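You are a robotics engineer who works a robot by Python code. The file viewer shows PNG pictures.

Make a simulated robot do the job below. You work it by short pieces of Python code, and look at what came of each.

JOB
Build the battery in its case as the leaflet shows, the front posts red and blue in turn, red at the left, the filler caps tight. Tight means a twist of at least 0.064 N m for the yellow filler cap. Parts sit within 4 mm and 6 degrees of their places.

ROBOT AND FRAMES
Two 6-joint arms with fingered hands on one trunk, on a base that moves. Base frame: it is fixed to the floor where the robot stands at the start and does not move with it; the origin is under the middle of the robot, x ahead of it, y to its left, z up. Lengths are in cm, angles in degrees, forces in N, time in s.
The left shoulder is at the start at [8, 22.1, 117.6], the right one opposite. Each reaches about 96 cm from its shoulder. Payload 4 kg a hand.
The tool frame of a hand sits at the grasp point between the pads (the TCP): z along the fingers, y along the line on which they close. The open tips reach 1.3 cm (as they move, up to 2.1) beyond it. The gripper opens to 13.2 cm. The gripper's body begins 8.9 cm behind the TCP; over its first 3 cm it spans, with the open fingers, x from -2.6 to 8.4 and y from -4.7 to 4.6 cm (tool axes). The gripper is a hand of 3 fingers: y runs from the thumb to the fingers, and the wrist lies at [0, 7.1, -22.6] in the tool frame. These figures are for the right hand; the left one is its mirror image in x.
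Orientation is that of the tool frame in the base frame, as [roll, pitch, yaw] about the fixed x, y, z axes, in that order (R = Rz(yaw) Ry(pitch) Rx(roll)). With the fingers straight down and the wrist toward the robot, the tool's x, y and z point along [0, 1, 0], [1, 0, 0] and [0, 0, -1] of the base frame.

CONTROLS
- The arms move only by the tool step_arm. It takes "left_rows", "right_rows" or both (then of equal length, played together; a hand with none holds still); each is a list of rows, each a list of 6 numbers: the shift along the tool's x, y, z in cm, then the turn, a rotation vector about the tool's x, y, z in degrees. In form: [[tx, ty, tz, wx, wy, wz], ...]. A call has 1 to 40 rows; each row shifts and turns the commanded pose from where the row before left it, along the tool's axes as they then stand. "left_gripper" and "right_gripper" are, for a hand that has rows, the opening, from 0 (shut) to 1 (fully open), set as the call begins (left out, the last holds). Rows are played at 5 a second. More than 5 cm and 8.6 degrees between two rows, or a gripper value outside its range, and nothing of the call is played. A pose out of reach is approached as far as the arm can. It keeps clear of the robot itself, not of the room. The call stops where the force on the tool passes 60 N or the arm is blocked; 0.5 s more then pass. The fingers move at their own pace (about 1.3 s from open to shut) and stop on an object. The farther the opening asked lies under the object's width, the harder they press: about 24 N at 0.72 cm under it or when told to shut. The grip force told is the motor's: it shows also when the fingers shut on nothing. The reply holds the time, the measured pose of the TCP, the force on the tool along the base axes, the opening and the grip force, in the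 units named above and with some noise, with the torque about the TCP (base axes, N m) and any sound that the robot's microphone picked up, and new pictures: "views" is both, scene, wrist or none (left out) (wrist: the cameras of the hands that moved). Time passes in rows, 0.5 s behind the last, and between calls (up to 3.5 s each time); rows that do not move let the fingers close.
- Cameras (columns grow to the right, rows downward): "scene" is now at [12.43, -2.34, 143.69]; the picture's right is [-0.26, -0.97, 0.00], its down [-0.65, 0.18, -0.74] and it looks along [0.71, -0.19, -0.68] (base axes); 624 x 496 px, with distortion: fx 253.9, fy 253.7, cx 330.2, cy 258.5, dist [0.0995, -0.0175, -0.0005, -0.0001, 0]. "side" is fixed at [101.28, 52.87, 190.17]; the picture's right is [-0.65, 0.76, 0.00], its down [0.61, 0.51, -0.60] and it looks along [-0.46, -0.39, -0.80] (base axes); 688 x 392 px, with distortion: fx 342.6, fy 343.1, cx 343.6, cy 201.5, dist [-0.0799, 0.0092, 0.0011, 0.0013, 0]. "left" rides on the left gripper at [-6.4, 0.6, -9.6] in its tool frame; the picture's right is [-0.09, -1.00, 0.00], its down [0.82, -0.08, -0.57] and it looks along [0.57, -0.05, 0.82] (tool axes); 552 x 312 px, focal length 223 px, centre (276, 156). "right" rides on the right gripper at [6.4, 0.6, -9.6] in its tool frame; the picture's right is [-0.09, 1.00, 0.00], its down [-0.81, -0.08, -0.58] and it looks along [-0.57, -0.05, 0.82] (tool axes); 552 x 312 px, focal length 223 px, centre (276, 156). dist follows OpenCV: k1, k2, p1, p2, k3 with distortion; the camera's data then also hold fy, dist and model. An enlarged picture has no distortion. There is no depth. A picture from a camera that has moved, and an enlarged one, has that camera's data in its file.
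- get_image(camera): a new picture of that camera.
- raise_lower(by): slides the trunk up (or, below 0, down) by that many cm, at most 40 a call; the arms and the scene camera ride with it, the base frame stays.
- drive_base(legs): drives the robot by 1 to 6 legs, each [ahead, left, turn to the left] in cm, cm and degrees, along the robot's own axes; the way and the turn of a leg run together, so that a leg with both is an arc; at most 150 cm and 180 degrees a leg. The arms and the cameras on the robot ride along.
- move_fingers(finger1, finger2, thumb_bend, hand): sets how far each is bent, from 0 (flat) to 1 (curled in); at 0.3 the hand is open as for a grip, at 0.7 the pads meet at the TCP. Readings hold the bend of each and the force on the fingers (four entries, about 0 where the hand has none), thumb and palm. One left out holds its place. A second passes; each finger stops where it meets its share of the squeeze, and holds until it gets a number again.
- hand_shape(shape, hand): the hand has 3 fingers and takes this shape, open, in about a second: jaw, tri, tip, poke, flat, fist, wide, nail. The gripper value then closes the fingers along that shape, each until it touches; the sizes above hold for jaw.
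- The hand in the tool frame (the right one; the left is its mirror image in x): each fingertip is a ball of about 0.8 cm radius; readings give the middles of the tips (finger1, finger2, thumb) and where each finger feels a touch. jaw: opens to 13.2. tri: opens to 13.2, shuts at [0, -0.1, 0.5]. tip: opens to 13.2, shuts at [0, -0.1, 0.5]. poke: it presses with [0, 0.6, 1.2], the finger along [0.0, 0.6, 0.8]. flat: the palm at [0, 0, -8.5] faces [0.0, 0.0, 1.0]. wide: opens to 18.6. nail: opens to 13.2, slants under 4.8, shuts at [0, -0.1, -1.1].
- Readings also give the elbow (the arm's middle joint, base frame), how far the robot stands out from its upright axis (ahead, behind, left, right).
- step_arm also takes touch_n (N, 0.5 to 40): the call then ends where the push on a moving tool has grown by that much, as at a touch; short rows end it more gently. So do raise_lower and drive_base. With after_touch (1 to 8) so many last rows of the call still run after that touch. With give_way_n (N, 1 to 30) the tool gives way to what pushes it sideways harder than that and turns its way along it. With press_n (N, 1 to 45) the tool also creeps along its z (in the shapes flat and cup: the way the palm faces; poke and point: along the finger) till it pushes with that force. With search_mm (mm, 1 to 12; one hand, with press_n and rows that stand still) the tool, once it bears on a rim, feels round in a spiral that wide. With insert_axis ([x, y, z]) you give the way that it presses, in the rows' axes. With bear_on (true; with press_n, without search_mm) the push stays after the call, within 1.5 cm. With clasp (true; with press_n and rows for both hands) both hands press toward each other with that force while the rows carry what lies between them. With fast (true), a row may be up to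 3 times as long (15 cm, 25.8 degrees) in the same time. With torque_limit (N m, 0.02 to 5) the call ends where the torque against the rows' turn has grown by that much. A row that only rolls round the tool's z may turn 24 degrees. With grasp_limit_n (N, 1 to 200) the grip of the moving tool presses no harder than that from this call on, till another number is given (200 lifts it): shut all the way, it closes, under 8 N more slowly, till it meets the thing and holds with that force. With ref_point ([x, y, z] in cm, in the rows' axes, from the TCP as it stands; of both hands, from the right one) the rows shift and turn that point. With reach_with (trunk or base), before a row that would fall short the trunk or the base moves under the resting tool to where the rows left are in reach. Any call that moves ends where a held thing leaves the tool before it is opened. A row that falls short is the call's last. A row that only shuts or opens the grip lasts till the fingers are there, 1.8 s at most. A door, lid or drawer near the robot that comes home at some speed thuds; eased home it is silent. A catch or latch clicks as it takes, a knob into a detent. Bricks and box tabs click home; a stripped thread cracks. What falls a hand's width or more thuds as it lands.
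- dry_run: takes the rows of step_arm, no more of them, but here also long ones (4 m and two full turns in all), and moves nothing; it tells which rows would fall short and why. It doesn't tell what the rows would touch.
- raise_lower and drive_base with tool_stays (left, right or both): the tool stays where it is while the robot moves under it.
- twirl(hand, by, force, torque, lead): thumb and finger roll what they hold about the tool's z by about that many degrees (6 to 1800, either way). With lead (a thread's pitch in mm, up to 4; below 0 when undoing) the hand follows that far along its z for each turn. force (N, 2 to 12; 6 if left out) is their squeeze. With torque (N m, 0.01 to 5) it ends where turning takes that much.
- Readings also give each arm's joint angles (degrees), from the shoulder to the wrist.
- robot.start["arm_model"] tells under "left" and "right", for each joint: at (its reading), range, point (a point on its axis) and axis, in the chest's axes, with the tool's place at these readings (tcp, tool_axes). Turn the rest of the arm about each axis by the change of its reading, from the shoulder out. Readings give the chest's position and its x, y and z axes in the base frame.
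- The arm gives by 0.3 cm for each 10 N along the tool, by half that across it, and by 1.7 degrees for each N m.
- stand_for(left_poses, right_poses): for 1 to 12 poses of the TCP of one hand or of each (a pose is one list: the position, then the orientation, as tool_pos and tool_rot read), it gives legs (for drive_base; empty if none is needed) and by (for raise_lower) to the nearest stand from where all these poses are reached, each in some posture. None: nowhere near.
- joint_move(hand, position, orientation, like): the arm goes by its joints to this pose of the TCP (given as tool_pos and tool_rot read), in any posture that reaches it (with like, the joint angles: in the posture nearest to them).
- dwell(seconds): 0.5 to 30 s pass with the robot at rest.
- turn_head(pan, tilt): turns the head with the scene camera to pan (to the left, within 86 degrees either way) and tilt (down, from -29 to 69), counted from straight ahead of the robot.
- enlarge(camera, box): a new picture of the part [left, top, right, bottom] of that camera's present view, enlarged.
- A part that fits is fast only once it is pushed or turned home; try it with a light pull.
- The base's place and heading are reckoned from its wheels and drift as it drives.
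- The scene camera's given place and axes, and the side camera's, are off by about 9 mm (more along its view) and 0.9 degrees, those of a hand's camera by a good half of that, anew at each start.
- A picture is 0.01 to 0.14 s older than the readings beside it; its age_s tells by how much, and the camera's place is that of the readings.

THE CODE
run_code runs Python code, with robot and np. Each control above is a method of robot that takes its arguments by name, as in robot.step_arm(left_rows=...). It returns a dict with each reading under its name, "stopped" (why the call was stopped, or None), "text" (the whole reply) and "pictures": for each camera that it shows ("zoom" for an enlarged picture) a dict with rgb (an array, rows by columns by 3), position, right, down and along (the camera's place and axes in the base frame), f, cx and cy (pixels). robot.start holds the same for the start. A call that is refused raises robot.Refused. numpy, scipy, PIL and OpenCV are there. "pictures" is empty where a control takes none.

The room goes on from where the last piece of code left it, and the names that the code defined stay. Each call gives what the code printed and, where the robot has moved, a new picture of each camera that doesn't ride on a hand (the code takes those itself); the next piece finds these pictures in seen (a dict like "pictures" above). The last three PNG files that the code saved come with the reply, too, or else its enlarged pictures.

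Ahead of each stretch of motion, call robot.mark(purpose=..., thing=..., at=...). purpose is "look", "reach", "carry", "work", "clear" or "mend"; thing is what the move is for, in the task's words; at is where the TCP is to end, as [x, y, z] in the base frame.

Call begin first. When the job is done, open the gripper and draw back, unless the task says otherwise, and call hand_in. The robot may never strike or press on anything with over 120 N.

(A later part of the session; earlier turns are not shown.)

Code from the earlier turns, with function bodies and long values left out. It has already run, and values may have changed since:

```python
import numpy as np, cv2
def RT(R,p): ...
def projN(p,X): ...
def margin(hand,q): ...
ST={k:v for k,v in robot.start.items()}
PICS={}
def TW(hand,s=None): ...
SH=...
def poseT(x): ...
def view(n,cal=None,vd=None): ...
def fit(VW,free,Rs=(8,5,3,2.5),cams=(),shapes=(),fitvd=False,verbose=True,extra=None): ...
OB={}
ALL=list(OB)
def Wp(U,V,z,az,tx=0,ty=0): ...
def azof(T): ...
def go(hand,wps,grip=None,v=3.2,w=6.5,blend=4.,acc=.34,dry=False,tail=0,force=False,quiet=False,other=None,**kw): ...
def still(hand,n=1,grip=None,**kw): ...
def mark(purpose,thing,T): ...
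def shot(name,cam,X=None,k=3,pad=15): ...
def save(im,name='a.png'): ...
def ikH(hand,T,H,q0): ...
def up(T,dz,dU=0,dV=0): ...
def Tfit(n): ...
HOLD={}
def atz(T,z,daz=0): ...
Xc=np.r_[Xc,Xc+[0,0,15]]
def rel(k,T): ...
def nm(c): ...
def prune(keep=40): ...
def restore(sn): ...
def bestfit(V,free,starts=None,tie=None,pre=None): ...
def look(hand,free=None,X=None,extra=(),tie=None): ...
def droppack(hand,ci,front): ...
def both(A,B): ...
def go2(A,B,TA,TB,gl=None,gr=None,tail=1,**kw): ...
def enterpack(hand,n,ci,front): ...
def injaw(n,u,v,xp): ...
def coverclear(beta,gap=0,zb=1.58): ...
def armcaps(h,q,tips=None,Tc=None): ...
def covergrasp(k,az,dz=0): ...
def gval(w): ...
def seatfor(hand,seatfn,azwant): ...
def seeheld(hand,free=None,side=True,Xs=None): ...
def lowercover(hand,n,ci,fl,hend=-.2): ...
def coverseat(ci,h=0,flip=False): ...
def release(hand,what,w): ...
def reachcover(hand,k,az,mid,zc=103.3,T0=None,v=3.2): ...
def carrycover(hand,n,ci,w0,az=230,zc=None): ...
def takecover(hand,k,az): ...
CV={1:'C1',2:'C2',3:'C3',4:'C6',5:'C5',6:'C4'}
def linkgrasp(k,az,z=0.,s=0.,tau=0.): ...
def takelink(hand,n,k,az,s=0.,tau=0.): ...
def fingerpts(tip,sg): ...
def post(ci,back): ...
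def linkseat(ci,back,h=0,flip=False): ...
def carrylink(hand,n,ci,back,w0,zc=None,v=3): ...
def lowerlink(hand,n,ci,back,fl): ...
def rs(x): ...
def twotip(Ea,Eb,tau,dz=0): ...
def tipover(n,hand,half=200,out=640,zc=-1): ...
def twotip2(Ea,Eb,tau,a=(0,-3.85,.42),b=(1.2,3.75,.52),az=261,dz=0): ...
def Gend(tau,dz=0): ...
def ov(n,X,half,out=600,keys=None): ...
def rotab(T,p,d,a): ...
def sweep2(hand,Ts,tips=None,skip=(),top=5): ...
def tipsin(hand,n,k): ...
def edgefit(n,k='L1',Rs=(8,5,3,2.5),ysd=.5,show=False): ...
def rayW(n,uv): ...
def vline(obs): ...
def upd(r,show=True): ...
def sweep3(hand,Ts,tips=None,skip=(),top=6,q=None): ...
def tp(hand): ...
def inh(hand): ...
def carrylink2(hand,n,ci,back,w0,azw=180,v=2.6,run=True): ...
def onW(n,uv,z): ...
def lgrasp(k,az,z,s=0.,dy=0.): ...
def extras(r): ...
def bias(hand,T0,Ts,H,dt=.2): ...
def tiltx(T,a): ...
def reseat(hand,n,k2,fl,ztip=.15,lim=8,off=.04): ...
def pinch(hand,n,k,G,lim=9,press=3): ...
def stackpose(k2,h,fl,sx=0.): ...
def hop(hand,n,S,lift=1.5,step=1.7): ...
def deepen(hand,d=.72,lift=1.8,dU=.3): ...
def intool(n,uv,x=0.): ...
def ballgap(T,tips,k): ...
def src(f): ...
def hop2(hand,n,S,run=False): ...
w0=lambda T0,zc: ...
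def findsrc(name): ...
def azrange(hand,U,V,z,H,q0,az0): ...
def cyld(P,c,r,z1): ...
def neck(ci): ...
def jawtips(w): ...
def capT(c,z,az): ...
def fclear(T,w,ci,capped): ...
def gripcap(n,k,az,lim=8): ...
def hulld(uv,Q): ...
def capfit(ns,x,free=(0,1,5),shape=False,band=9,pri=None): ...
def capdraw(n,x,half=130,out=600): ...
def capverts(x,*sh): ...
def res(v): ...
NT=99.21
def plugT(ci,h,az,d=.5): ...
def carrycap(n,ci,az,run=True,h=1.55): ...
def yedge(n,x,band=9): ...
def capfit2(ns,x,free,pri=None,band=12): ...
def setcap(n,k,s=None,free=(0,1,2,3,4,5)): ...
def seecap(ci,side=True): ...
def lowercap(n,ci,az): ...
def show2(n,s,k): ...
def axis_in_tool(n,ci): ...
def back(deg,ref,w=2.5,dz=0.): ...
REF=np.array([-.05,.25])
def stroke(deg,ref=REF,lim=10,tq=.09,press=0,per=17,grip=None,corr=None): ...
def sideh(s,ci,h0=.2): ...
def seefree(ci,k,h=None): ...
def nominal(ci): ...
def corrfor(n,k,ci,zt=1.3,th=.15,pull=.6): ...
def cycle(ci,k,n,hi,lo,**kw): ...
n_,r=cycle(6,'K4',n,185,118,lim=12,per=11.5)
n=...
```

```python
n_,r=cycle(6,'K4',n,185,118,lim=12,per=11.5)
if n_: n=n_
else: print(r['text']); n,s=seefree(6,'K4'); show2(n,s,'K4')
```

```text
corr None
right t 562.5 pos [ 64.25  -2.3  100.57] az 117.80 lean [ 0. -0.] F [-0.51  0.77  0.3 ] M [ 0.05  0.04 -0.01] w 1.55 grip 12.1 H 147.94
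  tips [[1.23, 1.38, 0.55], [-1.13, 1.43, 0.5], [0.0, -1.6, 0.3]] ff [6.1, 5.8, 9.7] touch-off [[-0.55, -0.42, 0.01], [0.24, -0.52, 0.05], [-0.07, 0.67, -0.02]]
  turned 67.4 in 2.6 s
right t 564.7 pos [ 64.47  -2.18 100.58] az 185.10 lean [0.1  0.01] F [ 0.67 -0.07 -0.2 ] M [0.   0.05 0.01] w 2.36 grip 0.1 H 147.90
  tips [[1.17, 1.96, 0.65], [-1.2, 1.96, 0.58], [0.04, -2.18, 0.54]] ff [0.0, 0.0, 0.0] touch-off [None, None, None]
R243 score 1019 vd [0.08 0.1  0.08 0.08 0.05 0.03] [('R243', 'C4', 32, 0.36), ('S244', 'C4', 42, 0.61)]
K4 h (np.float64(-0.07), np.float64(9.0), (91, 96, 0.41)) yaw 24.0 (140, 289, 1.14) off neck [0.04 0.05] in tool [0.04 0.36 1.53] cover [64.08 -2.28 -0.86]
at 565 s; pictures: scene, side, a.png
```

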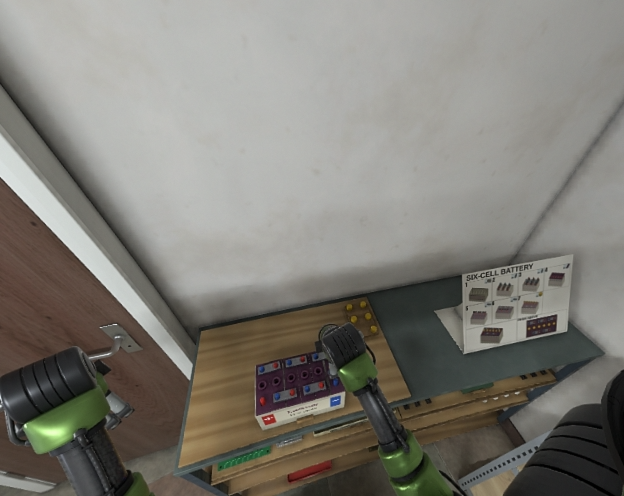

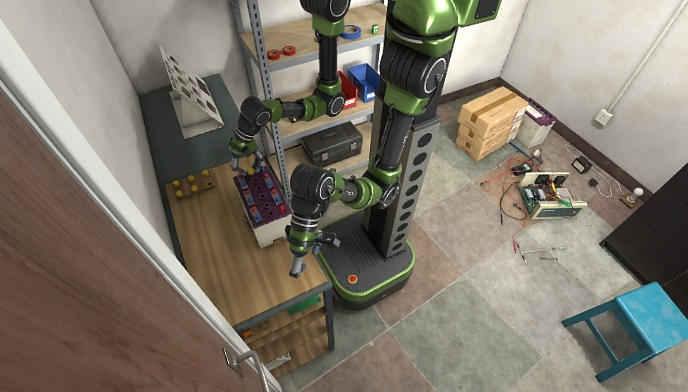

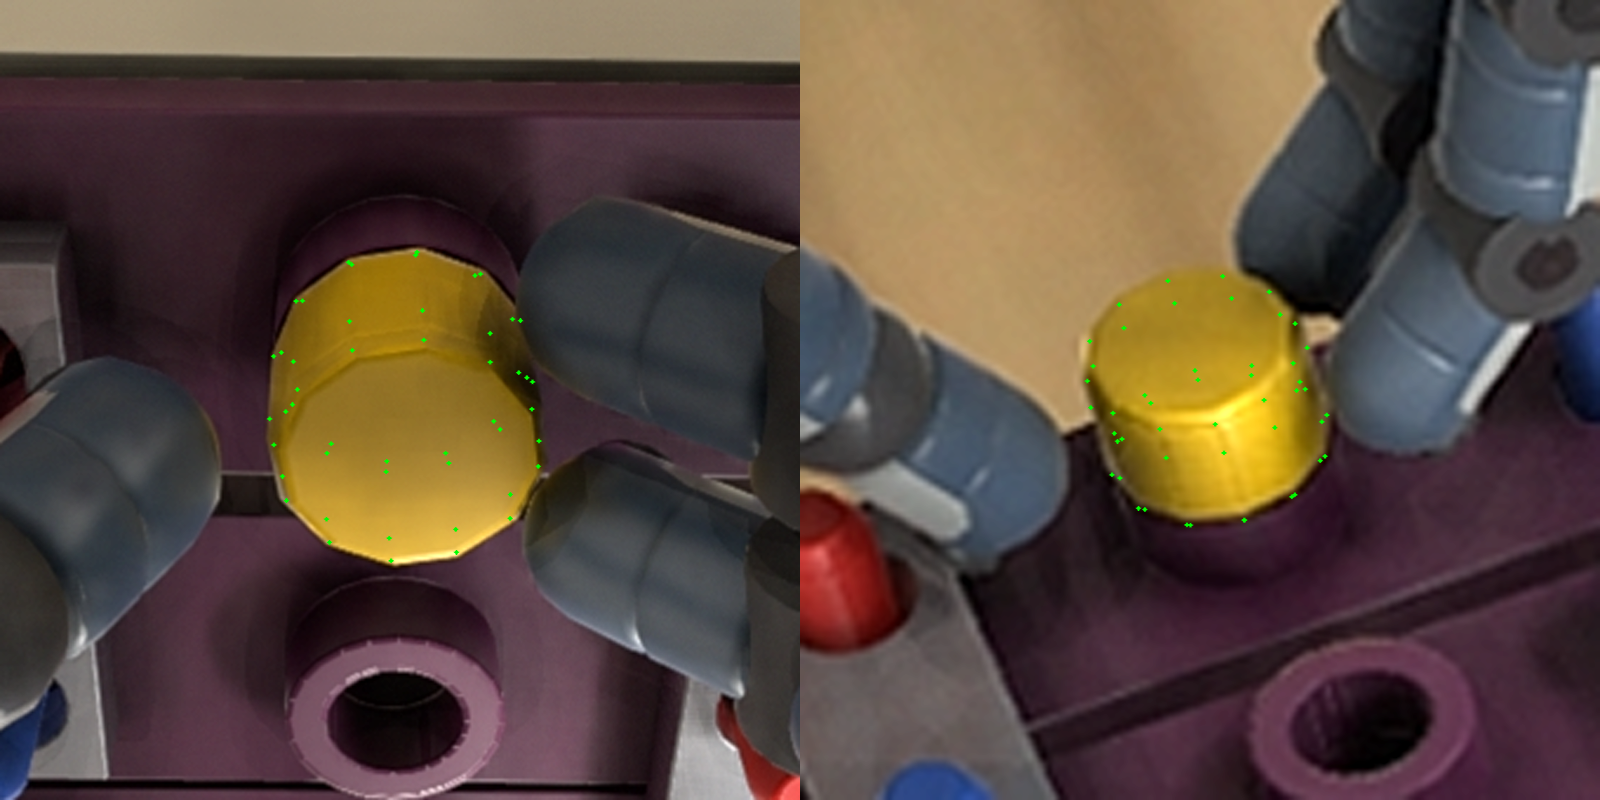

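```python
n_,r=cycle(6,'K4',n,185,118,lim=12,per=11.5)
if n_: n=n_
else: print(r['text']); n,s=seefree(6,'K4'); show2(n,s,'K4')
```

```text
corr [0.   0.   0.23]
right t 567.3 pos [ 64.21  -2.41 100.33] az 118.00 lean [-0.01  0.22] F [ 0.88  0.77 -0.7 ] M [0.02 0.03 0.01] w 1.37 grip 12.0 H 147.97
  tips [[1.24, 1.49, 0.55], [-1.19, 1.39, 0.46], [0.0, -1.5, 0.4]] ff [7.5, 5.2, 11.4] touch-off [[-0.37, -0.44, -0.09], [0.48, -0.43, -0.03], [0.1, 0.61, 0.08]]
  turned 67.1 in 2.6 s
right t 569.7 pos [ 64.53  -2.2  100.32] az 185.00 lean [-0. -0.] F [-0.04 -0.45  0.9 ] M [0.01 0.01 0.02] w 2.37 grip 0.0 H 147.87
  tips [[1.17, 2.1, 0.53], [-1.24, 2.05, 0.57], [0.03, -2.07, 0.46]] ff [0.0, 0.1, 0.0] touch-off [None, None, None]
R245 score 1015 vd [-0.04  0.01  0.01  0.08 -0.    0.05] [('R245', 'C4', 32, 0.38), ('S246', 'C4', 47, 0.31)]
K4 h (np.float64(-0.04), np.float64(9.0), (87, 94, 0.27)) yaw 22.2 (160, 316, 0.97) off neck [0.01 0.02] in tool [-0.04  0.41  1.15] cover [64.   -2.19 -2.03]
at 570 s; pictures: scene, side, a.png
```

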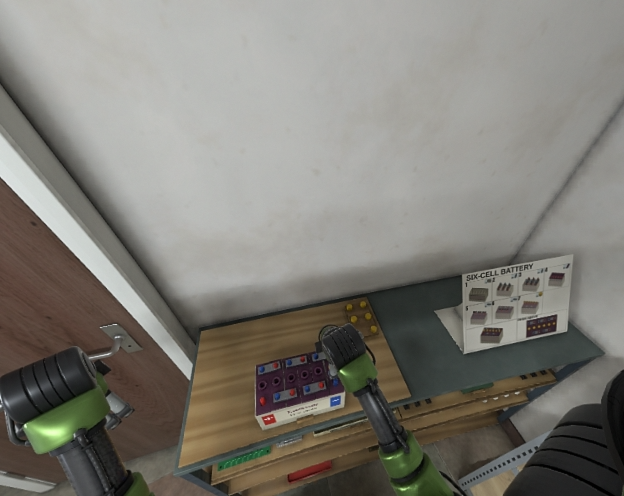

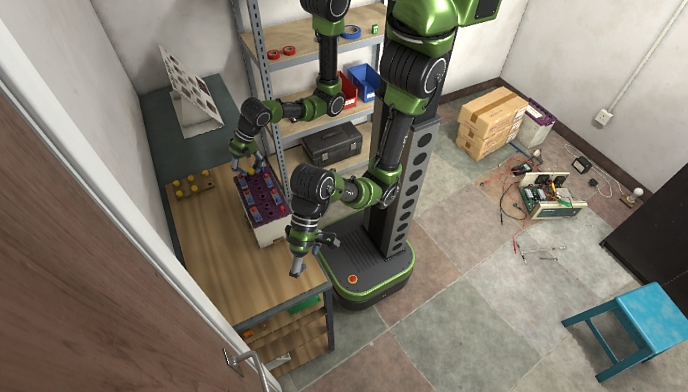

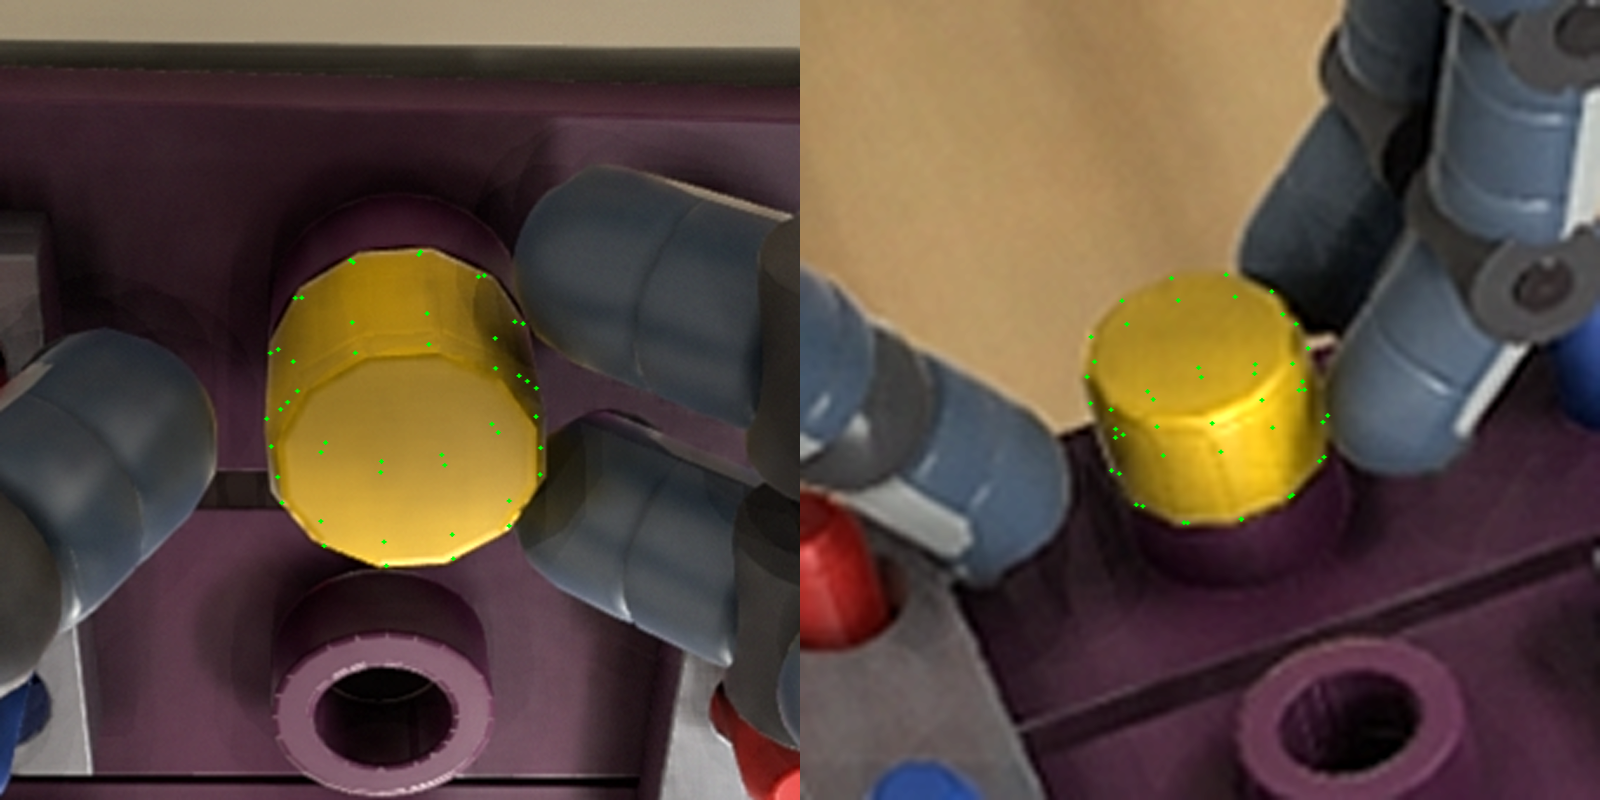

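```python
def wristh(n,ci,h0=.0):
    x0=OB[CV[ci]]['x'].copy(); fit({n:ALL},{CV[ci]:[0,1,5]},Rs=(8,5,3,2.5),verbose=False); c=neck(ci); xx=OB[CV[ci]]['x'].copy(); OB[CV[ci]]['x']=x0
    y,_,q=capfit2([n],np.r_[c,NT+h0+.1,0,0,0],(0,1,2,5),band=9); y2,_,q2=capfit2([n],np.r_[c,NT+h0+.1,0,0,0],(2,5),band=9)
    return 'free h %.2f off %s yaw %.1f %s | tied h %.3f yaw %.1f %s cover yaw %.2f'%(y[2]-NT,(y[:2]-c).round(2),y[5],q,y2[2]-NT,y2[5],q2,xx[5])
ms=[m for m in PICS if m.startswith('R') and 'st' in PICS[m] and int(m[1:])>=227]
for m in ms: print(m,PICS[m]['st']['t'],wristh(m,6))
ims=[]
for m in ms[-4:]:
    u,v=projN(view(m),np.r_[neck(6)+[0,-1.1],NT]); im=PICS[m]['rgb'][int(v)-45:int(v)+45,int(u)-75:int(u)+75]
    ims.append(np.clip(cv2.resize(im,None,fx=6,fy=6,interpolation=cv2.INTER_CUBIC).astype(float)*2.6,0,255).astype(np.uint8))
save(np.vstack([np.hstack(ims[:2]),np.hstack(ims[2:])]))
```

```text
R227 533.1 free h 0.41 off [ 0.02 -0.06] yaw 2.4 (253, 329, 0.41) | tied h 0.320 yaw 28.3 (192, 328, 0.82) cover yaw -2.10
R229 537.6 free h 0.38 off [ 0.02 -0.06] yaw 26.1 (260, 330, 0.42) | tied h 0.280 yaw 26.7 (210, 327, 0.69) cover yaw -2.02
R231 541.7 free h 0.34 off [ 0.02 -0.06] yaw 24.6 (241, 298, 0.32) | tied h 0.243 yaw 25.8 (149, 296, 0.99) cover yaw -1.52
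R233 541.7 free h 0.35 off [ 0.03 -0.06] yaw 24.5 (237, 298, 0.38) | tied h 0.242 yaw 25.0 (138, 296, 1.03) cover yaw -1.52
R235 546.2 free h 0.32 off [ 0.03 -0.07] yaw 18.7 (240, 307, 0.37) | tied h 0.210 yaw 17.6 (143, 301, 1.02) cover yaw -0.80
R237 550.3 free h 0.29 off [ 0.02 -0.07] yaw 11.7 (245, 330, 0.29) | tied h 0.183 yaw 15.0 (220, 327, 0.68) cover yaw -0.86
R239 555.0 free h 0.23 off [ 0.03 -0.06] yaw 4.4 (215, 300, 0.45) | tied h 0.147 yaw 28.5 (142, 298, 1.06) cover yaw -2.23
R241 559.9 free h 0.20 off [ 0.03 -0.06] yaw 29.2 (219, 290, 0.35) | tied h 0.092 yaw 28.6 (123, 286, 1.2) cover yaw -1.37
R243 564.7 free h 0.18 off [ 0.04 -0.07] yaw 23.0 (216, 289, 0.43) | tied h 0.056 yaw 26.2 (116, 288, 1.2) cover yaw -0.86
R245 569.7 free h 0.14 off [ 0.03 -0.07] yaw 19.0 (253, 317, 0.38) | tied h 0.041 yaw 25.0 (178, 314, 0.88) cover yaw -2.00
at 570 s; pictures: a.png
```

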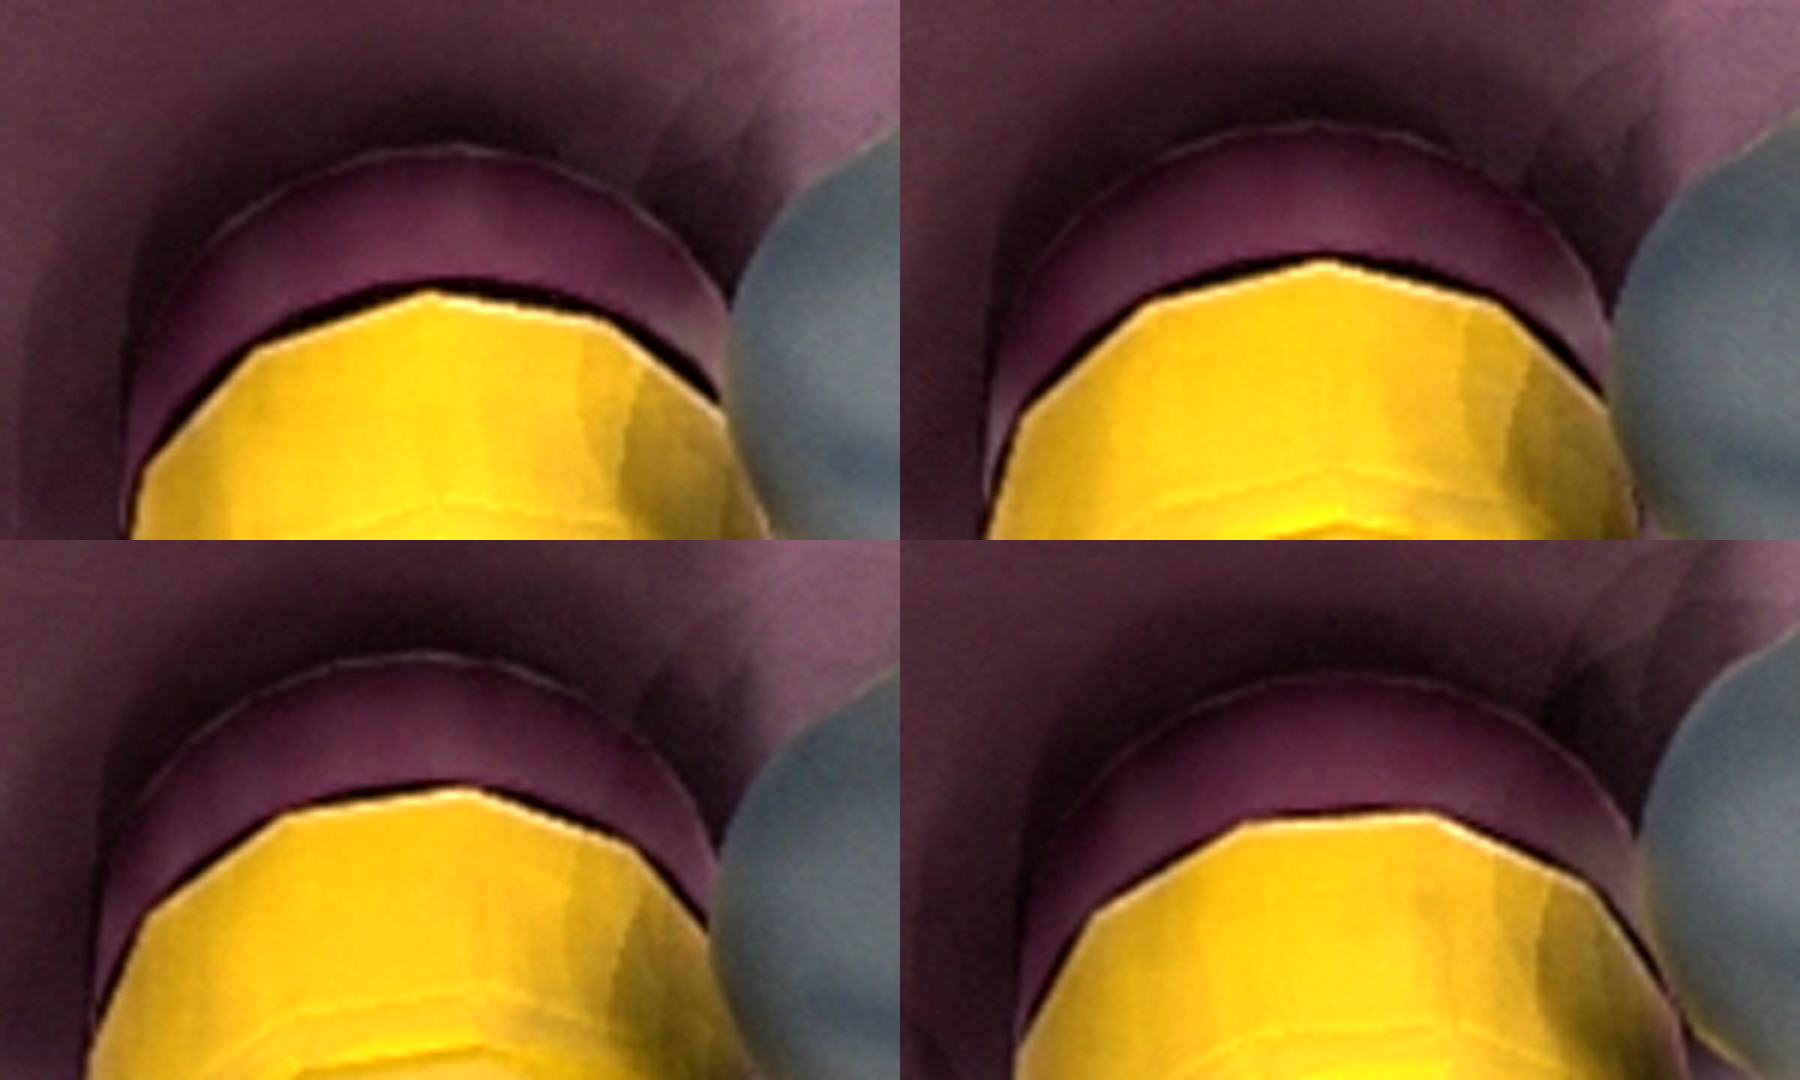

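```python
def seefree(ci,k,h=None):
    n=nm('R'); shot(n,'right'); s=nm('S'); shot(s,'side',Xc,6,4); rest=[a for a in ALL if a!=k]; bestfit({n:rest,s:rest},{CV[ci]:[0,1,5]})
    y0,_,q0=capfit2([n],np.r_[neck(ci)+[.02,-.05],OB[k]['x'][2] if h is None else NT+h,0,0,0],(0,1,2,5),band=10); OB[k]['x']=y0
    print(k,'h %.2f yaw %.1f'%(y0[2]-NT,y0[5]),q0,'off neck',(y0[:2]-neck(ci)).round(2),'in tool',(np.linalg.inv(Tfit(n))@np.r_[y0[:3],1])[:3].round(2),'cover',OB[CV[ci]]['x'][[0,1,5]].round(2)); prune(); return n,s
def corrfor(n,k,ci,zt=1.2,th=.15,pull=.5):
    c=neck(ci); c=c+pull*(nominal(ci)-c); p=(np.linalg.inv(Tfit(n))@np.r_[c,OB[k]['x'][2],1])[:3]; e=p-np.r_[REF,zt]
    e[2]=e[2] if abs(e[2])>.22 else 0; e[:2]=e[:2] if np.linalg.norm(e[:2])>th else 0
    return e if e.any() else None
OB['K4']['x'][2]=NT+.14
n_,r=cycle(6,'K4',n,185,118,lim=12,per=11.5)
if n_: n=n_
else: print(r['text']); n,s=seefree(6,'K4'); show2(n,s,'K4')
```

```text
corr [ 0.    0.   -0.23]
STOPPED: stopped in row 9 (right hand): the torque grew by the amount asked; the commanded pose is now the measured one
right t 571.9 pos [ 64.29  -2.32 100.54] az 145.70 lean [0.03 0.22] F [ 0.56  1.61 -0.5 ] M [ 0.    0.05 -0.01] w 1.49 grip 12.0 H 147.87
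  tips [[1.04, 1.24, 0.51], [-1.22, 1.65, 0.5], [0.05, -1.54, 0.27]] ff [5.7, 8.4, 11.2] touch-off [[-0.31, -0.25, 0.01], [0.41, -0.42, -0.03], [-0.18, 0.65, 0.03]]
  turned 39.3 in 2.2 s
t: 571.9
left_tool_pos: [75.06, 20.23, 111.8]
left_tool_rot: [-179.8, -0.1, -68.9]
left_wrist_force: [0.0, 0.6, -0.6]
left_moment: [0.02, 0.0, 0.02]
left_width: 3.24
left_grip_force: 0.1
left_shape: nail
left_bend: [0.65, 0.65, 0.48]
left_finger forces: [0.0, 0.1, 0.1, 0.0, 0.0, 0.1]
left_fingertips: [[-1.18, 2.4, -1.08], [1.2, 2.49, -1.09], [0.02, -2.49, -1.24]]
left_joint angles: [17.3, 5.6, 0.0, 133.5, -15.2, -100.9, -164.4]
left_elbow: [43.23, 18.88, 110.97]
right_tool_pos: [59.19, -25.21, 100.54]
right_tool_rot: [179.9, 0.2, -145.3]
right_wrist_force: [1.1, 1.3, -0.5]
right_moment: [0.02, 0.05, -0.01]
right_width: 1.49
right_grip_force: 12.0
right_shape: jaw
right_bend: [0.67, 0.65, 0.65]
right_finger forces: [5.7, 8.4, 0.0, 0.0, 11.2, 0.1]
right_fingertips: [[1.04, 1.24, 0.51], [-1.22, 1.65, 0.5], [0.05, -1.54, 0.27]]
right_touch: [[0.73, 0.99, 0.52], [-0.81, 1.23, 0.47], [-0.13, -0.89, 0.3]]
right_joint angles: [-24.6, -1.8, 0.0, 120.0, -33.7, -94.3, -129.9]
right_elbow: [22.95, -22.02, 110.2]
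right joints allow a turn about the tool's z of: [30.0, -40.0]
trunk travel left (down, up): [-73.2, 10.8]
robot x, y, heading: [20.19, 1.41, -20.1]
stands out: [51.5, 29.0, 43.4, 31.5]
chest position: [20.78, 1.17, 147.87]
chest axes: [[0.9401, -0.3409, -0.0017], [0.3409, 0.9401, -0.0004], [0.0018, -0.0002, 1.0]]
head pan, tilt: [-15.1, 42.4]
stops so far: 1, the hardest at 66 N
stopped in row 9 (right hand): the torque grew by the amount asked; the commanded pose is now the measured one
R247 score 825 vd [ 0.01 -0.04 -0.06 -0.02 -0.11  0.04] [('R247', 'C4', 26, 0.27), ('S248', 'C4', 34, 0.61)]
K4 h 0.20 yaw 24.4 (173, 231, 0.35) off neck [-0.01 -0.01] in tool [-0.13  0.34  1.15] cover [64.02 -2.07 -0.62]
at 572 s; pictures: scene, side, a.png
```

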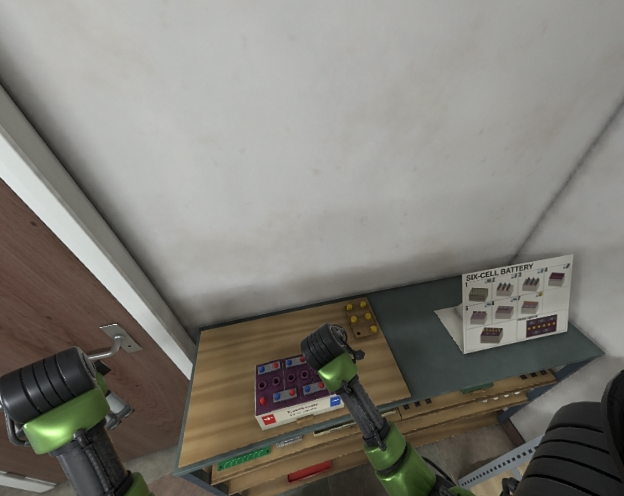

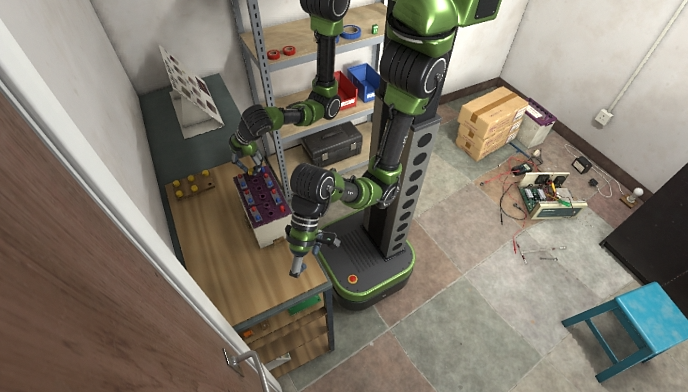

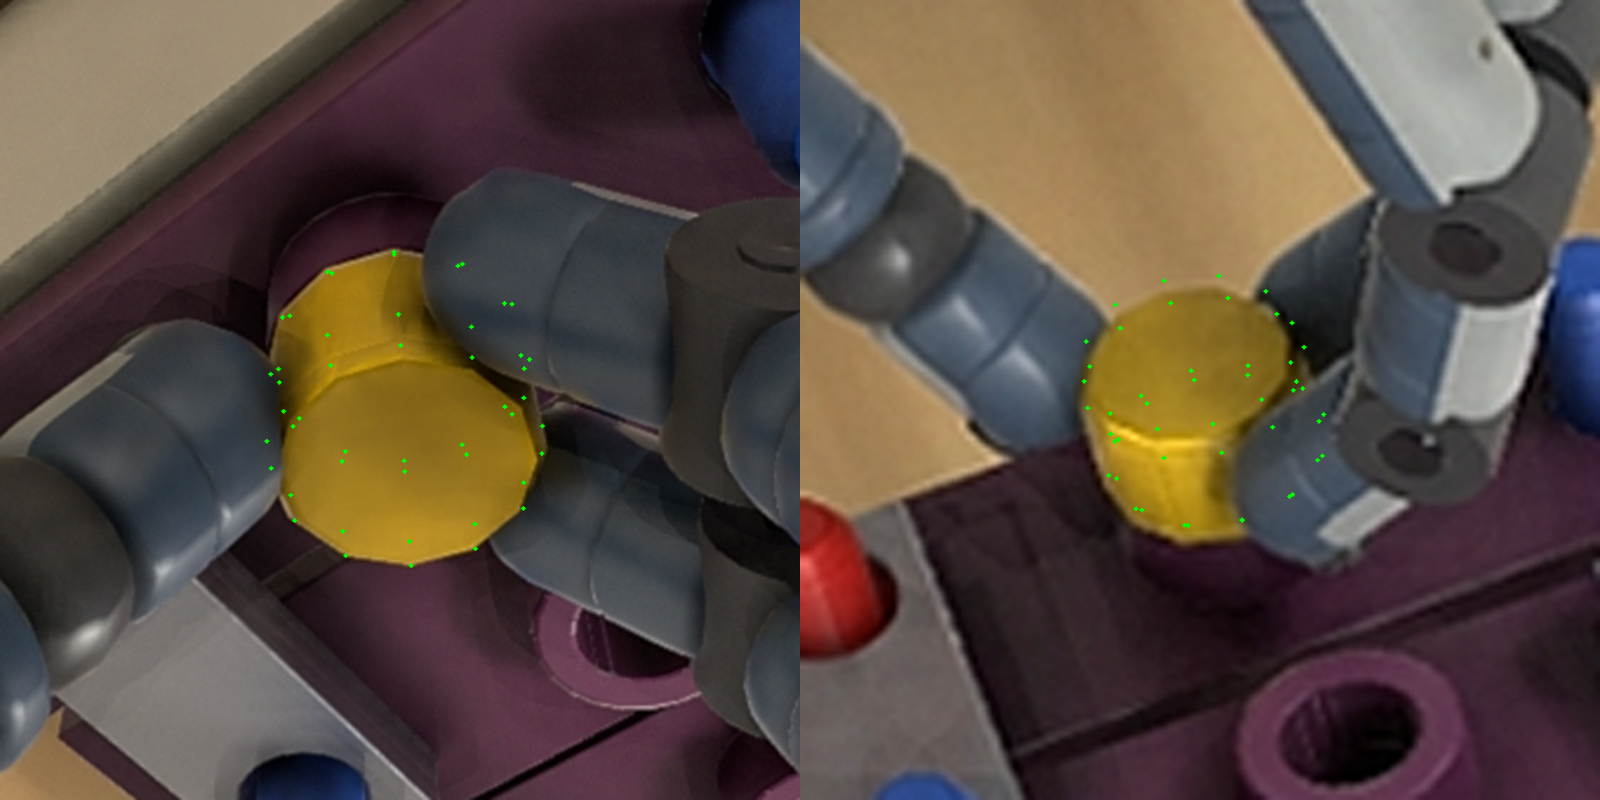

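```python
y_before=OB['K4']['x'][5]
mark('work','filler cap',capT(neck(6),100.55,130))
r=stroke(18,lim=12,tq=.11,per=3)
n,s=seefree(6,'K4',.16); print('cap turned',(y_before-OB['K4']['x'][5]+5)%30-5); show2(n,s,'K4')
```

```text
STOPPED: stopped in row 6 (right hand): the torque grew by the amount asked; the commanded pose is now the measured one
right t 573.6 pos [ 64.26  -2.39 100.53] az 135.50 lean [-0.    0.28] F [-0.17  0.15  0.  ] M [0.03 0.01 0.07] w 1.5 grip 11.4 H 147.87
  tips [[1.2, 1.25, 0.54], [-1.22, 1.65, 0.5], [0.05, -1.54, 0.27]] ff [6.2, 7.9, 9.9] touch-off [[-0.62, -0.32, -0.05], [0.37, -0.39, 0.04], [-0.21, 0.74, 0.03]]
  turned 10.2 in 1.7 s
R249 score 852 vd [-0.1  -0.01 -0.1   0.09 -0.09 -0.02] [('R249', 'C4', 27, 0.37), ('S250', 'C4', 38, 0.85)]
K4 h 0.21 yaw 21.1 (173, 253, 0.42) off neck [-0.02 -0.01] in tool [-0.2   0.32  1.12] cover [64.13 -2.07 -3.51]
cap turned 3.301110224757295
at 574 s; pictures: scene, side, a.png
```

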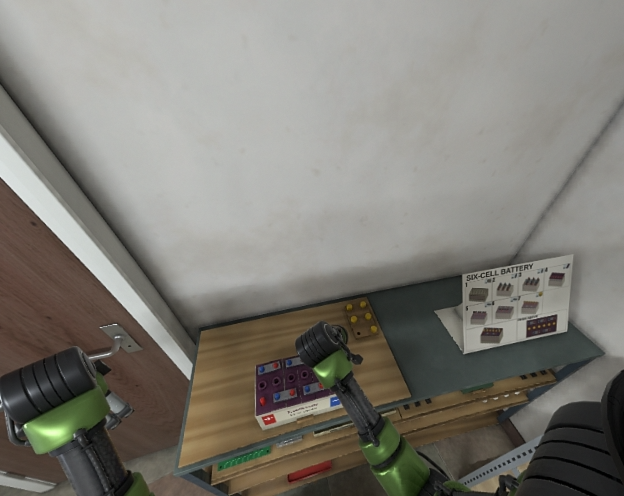

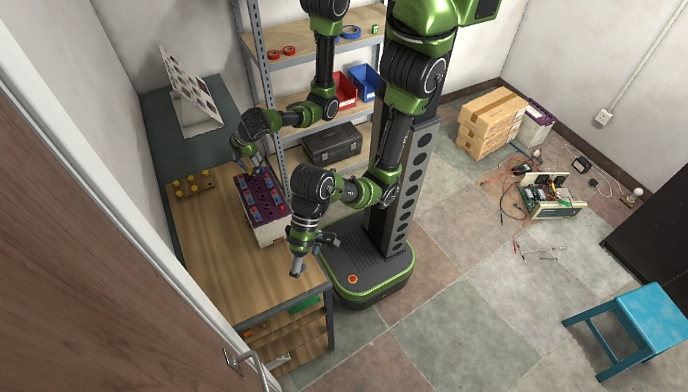

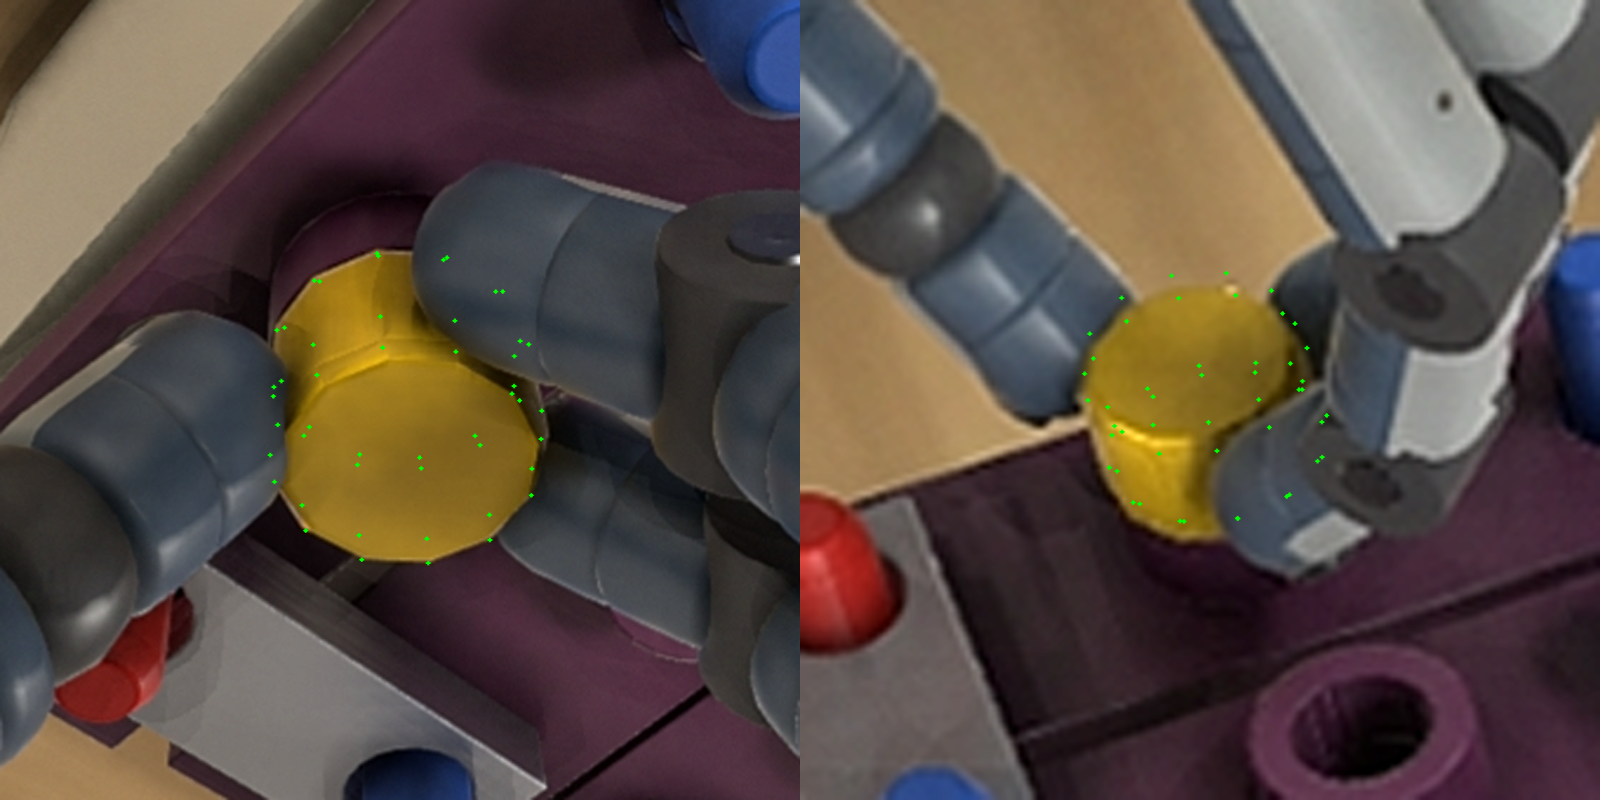

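```python
def azr(ci,H=147.9):
    c=neck(ci); q0,e=ikH('right',capT(c,100.6,170),H,np.array(ST['right_joint angles'])); out=[]
    for sg in(-1,1):
        q=q0.copy(); az=170
        while True:
            q1,e=ikH('right',capT(c,100.6,az+sg),H,q)
            if e>.05 or margin('right',q1)<3: break
            q=q1; az+=sg
        out.append(az)
    return out
print({ci:azr(ci) for ci in range(1,7)})
def tocap(k,az,run=True,rel_=True):
    T0=TW('right'); Th=capT(OB[k]['x'],90.1,az); w=[atz(T0,104.1),atz(Th,104.1),Th]; kw=dict(v=3.0,blend=[1.6,5],acc=.3)
    Ts=go('right',w,dry=True,**kw); sweep3('right',Ts[1:],jawtips(2.8),top=7)
    if not run: return
    if rel_: mark('clear','filler cap',up(T0,3)); still('right',1,grip=gval(2.4)); HOLD.pop('right',None)
    mark('reach','filler cap',Th); go('right',w,grip=gval(2.8),tail=1,quiet=True,**kw); tp('right')
    n=look('right',{k:[0,1]}); print(k,OB[k]['x'][:2].round(2),'in tool',(np.linalg.inv(Tfit(n))@np.r_[OB[k]['x'][:3],1])[:3].round(2)); return n
OB['K4']['x'][2]=NT
tocap('K1',156,run=False)
```

```text
{1: [130, 209], 2: [129, 206], 3: [127, 201], 4: [124, 197], 5: [120, 192], 6: [115, 186]}
  check right n 17 err 0.00@4 margin 7.3 elbow z 110 step 5 end [   9.   13.   84.  -12.  -59. -161.]
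  clear [(1.0, 'f1', 'K1', 15), (1.2, 'f0', 'K1', 15), (1.2, 'f0', 'K4', 0), (1.2, 'f1', 'K4', 0), (1.3, 'f2', 'K1', 15), (1.5, 'f2', 'K4', 0), (1.8, 'f0', 'P6', 0)]
at 574 s; pictures: none, as the robot has not moved
```

```python
n=tocap('K1',156)
s=nm('S'); shot(s,'side',Xc,6,4); c=nm('H'); shot(c,'scene',Xc,6,4)
bestfit({s:ALL,c:ALL},{'C4':[0,1,5],'C5':[0,1,5],'P6':[0,1,5],'L2':[0,1,5],'K4':[0,1,2]})
for k in('C4','C5','P6','L2','K4'): print(k,OB[k]['x'].round(2))
save(np.hstack([ov(n,OB['K1']['x'][:3],200,600),ov(s,[64,1,99],170,600),ov(c,[64,1,99],200,600)]))
```

```text
check right n 17 err 0.00@4 margin 7.3 elbow z 110 step 5 end [   9.   13.   84.  -12.  -59. -161.]
  clear [(1.0, 'f1', 'K1', 15), (1.2, 'f0', 'K1', 15), (1.2, 'f0', 'K4', 0), (1.2, 'f1', 'K4', 0), (1.3, 'f2', 'K1', 15), (1.5, 'f2', 'K4', 0), (1.8, 'f0', 'P6', 0)]
right t 575.0 pos [ 64.26  -2.33 100.49] az 135.40 lean [-0.    0.28] F [-0.23 -0.52 -0.4 ] M [-0.05 -0.01 -0.02] w 2.33 grip 0.1 H 147.87
right t 579.1 pos [ 79.86 -23.05  90.09] az 155.80 lean [0.08 0.18] F [-0.39  0.17  0.4 ] M [ 0.   -0.01  0.01] w 2.78 grip 0.0 H 147.99
  tips [[1.2, 2.17, 0.48], [-1.19, 2.23, 0.54], [-0.03, -2.28, 0.41]] ff [0.0, 0.1, 0.1] touch-off [None, None, None]
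R251 score 49 vd [-0.06 -0.05 -0.04  0.04 -0.03  0.02] [('R251', 'K1', 33, 0.93)]
K1 [ 79.52 -22.84] in tool [-0.29  0.34  3.8 ]
S252 score 1412 vd [-0.02  0.01  0.02  0.02 -0.   -0.06] [('S252', 'C4', 29, 0.14), ('S252', 'C5', 52, 0.2), ('S252', 'P6', 37, 0.08), ('S252', 'L2', 43, 0.18), ('S252', 'K4', 25, 0.15), ('H253', 'C4', 45, 0.16), ('H253', 'C5', 71, 0.2), ('H253', 'P6', 30, 0.35), ('H253', 'L2', 36, 0.15), ('H253', 'K4', 24, 0.31)]
C4 [64.19 -2.08 97.45  0.    0.   -3.28]
C5 [64.09  2.09 97.45  0.    0.   -0.97]
P6 [64.12 -2.08 85.74  0.    0.   -1.97]
L2 [ 68.4   -0.14  98.24   0.55  -0.15 -92.12]
K4 [64.2  -2.07 99.14  0.    0.   21.09]
at 579 s; pictures: scene, side, a.png
```

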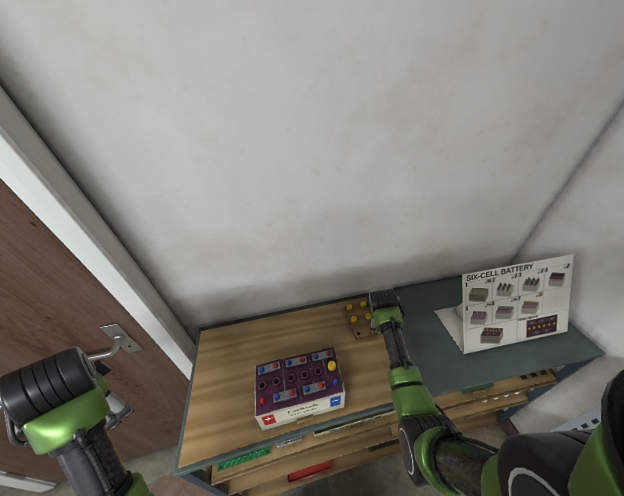

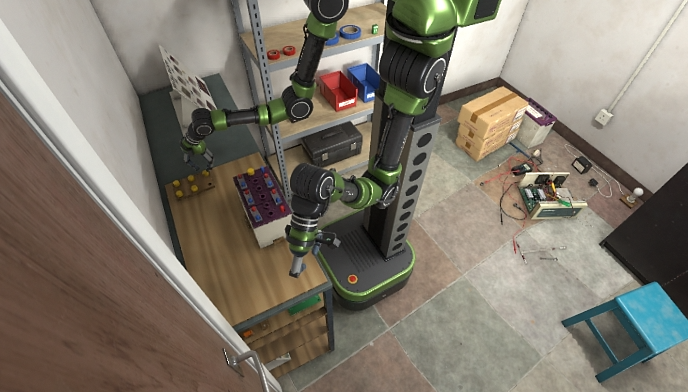

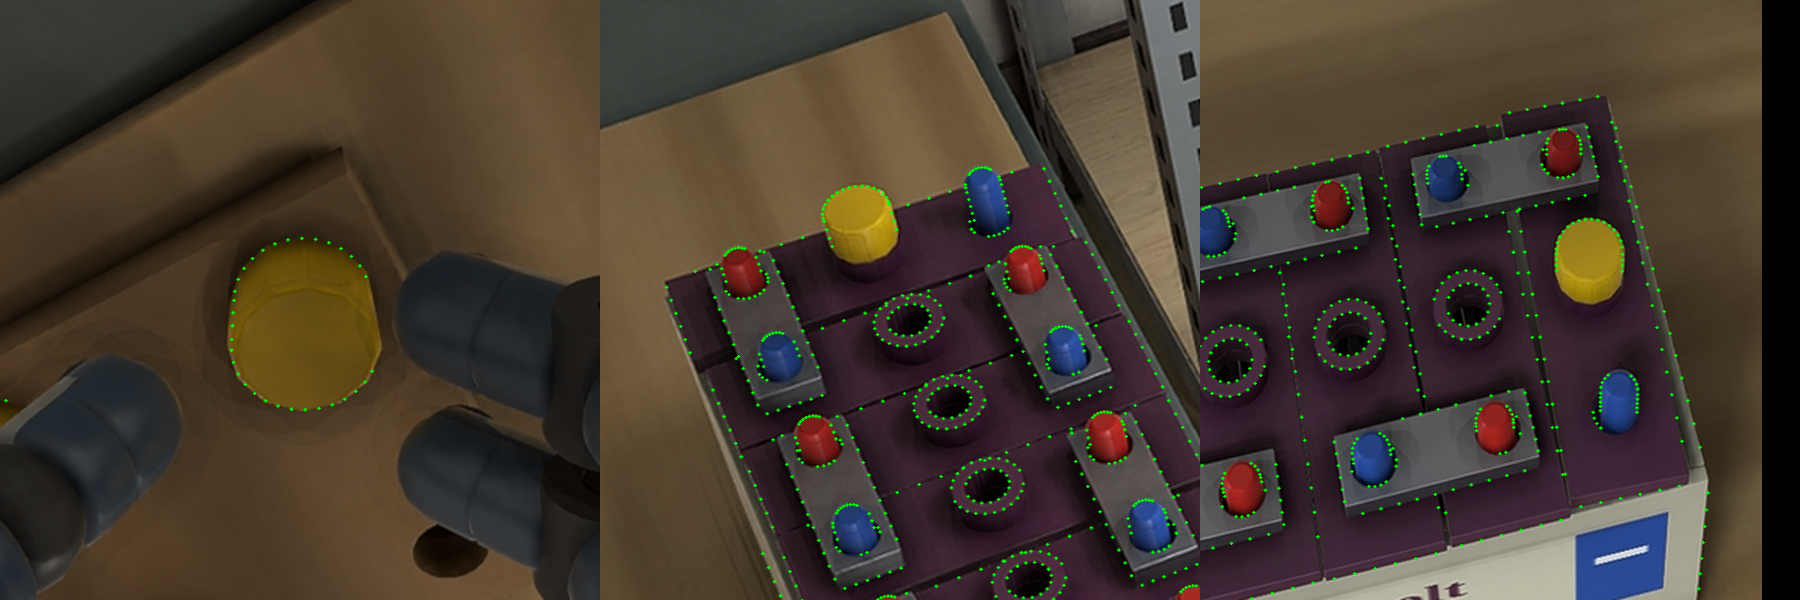

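```python
def gripcap(n,k,az,lim=10):
    G=Wp(*OB[k]['x'][:2],87.5,az)@RT(np.eye(3),[-REF[0]*.6,-.27,0]); mark('reach','filler cap',G)
    go('right',[up(G,1.9),G],T0=Tfit(n),v=.6,blend=.3,touch_n=2.5,quiet=True)
    still('right',2,grip=0.,grasp_limit_n=lim); tp('right')
    n=look('right',{k:[0,1]}); y,_,q=capfit2([n],np.r_[OB[k]['x'][:3],0,0,0],(0,1,2,3,4,5),pri=lambda y:np.r_[(y[2]-86.38)/.1,y[3:5]/2.]); OB[k]['x']=y
    G=np.linalg.inv(Tfit(n))@poseT(y); HOLD['right']=(k,G); print(k,y.round(2),q,'in tool',G[:3,3].round(2),'axis',np.degrees(G[:2,2]).round(1)); return n
n=gripcap(n,'K1',156)
im0=capdraw(n,OB['K1']['x'],170,600)
ff=ST['right_finger forces']; assert ff[4]>3 and ff[0]>.8 and ff[1]>.8
n,s=carrycap(n,5,190)
save(np.hstack([im0,capdraw(n,OB['K1']['x'],170,600),capdraw(s,OB['K1']['x'],70,600)]))
```

```text
STOPPED: stopped in row 7 (right hand): the force on the tool changed by as much as was asked; the commanded pose now lies on the row's line, as far along as the tool got
right t 581.4 pos [ 79.86 -22.75  87.67] az 155.80 lean [0.08 0.18] F [ 0.7  -0.16  0.6 ] M [0.05 0.04 0.01] w 2.84 grip 0.0 H 147.99
right t 582.8 pos [ 79.83 -22.8   87.68] az 155.80 lean [0.08 0.18] F [0.42 0.59 0.9 ] M [ 0.    0.02 -0.01] w 1.51 grip 7.6 H 147.99
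  tips [[1.22, 1.53, 0.47], [-1.18, 1.53, 0.51], [-0.02, -1.57, 0.36]] ff [4.0, 2.7, 7.1] touch-off [[-0.39, -0.41, -0.02], [0.49, -0.4, -0.01], [0.06, 0.66, -0.06]]
R254 score 42 vd [-0.06 -0.02 -0.06  0.01 -0.03  0.03] [('R254', 'K1', 30, 0.83)]
K1 [ 79.55 -22.82  86.44  -0.21  -2.79   0.68] (219, 267, 0.31) in tool [0.07 0.23 1.22] axis [1.  2.7]
  check right n 20 err 0.00@3 margin 3.1 elbow z 110 step 4 end [ -25.   -3.  123.  -10.  -82. -166.]
  held [(1.5, 'C5', 19), (1.5, 'K4', 19), (2.0, 'P4', 19), (2.1, 'C4', 19)]
  clear [(1.3, 'f0', 'K4', 18), (1.3, 'f1', 'P4', 18), (1.4, 'f0', 'C5', 18), (1.4, 'f1', 'C5', 18), (1.4, 'f2', 'P4', 18), (1.6, 'f2', 'C5', 18)]
  arms (np.float64(27.4), 'fore', 'wrist', 19)
right t 587.4 pos [ 64.37   2.34 101.85] az 189.80 lean [0.08 0.12] F [-0.26 -1.28  0.  ] M [-0.04 -0.01  0.01] w 1.53 grip 10.1 H 148.00
  tips [[1.2, 1.52, 0.5], [-1.15, 1.45, 0.5], [0.02, -1.57, 0.27]] ff [5.6, 4.2, 9.2] touch-off [[-0.4, -0.43, 0.04], [0.47, -0.36, 0.09], [0.02, 0.71, 0.25]]
R255 score 938 vd [ 0.06  0.12 -0.01  0.12  0.04  0.09] [('R255', 'C5', 25, 0.53), ('S256', 'C5', 38, 0.27)]
K1 [ 64.12   2.2  100.68  -0.65  -2.79   5.98] (215, 333, 0.59) in tool [0.06 0.24 1.22] axis [-0.9  2.7]
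plug off neck [0.07 0.13] h 1.47 neck [64.08  2.07]
at 587 s; pictures: scene, side, a.png
```

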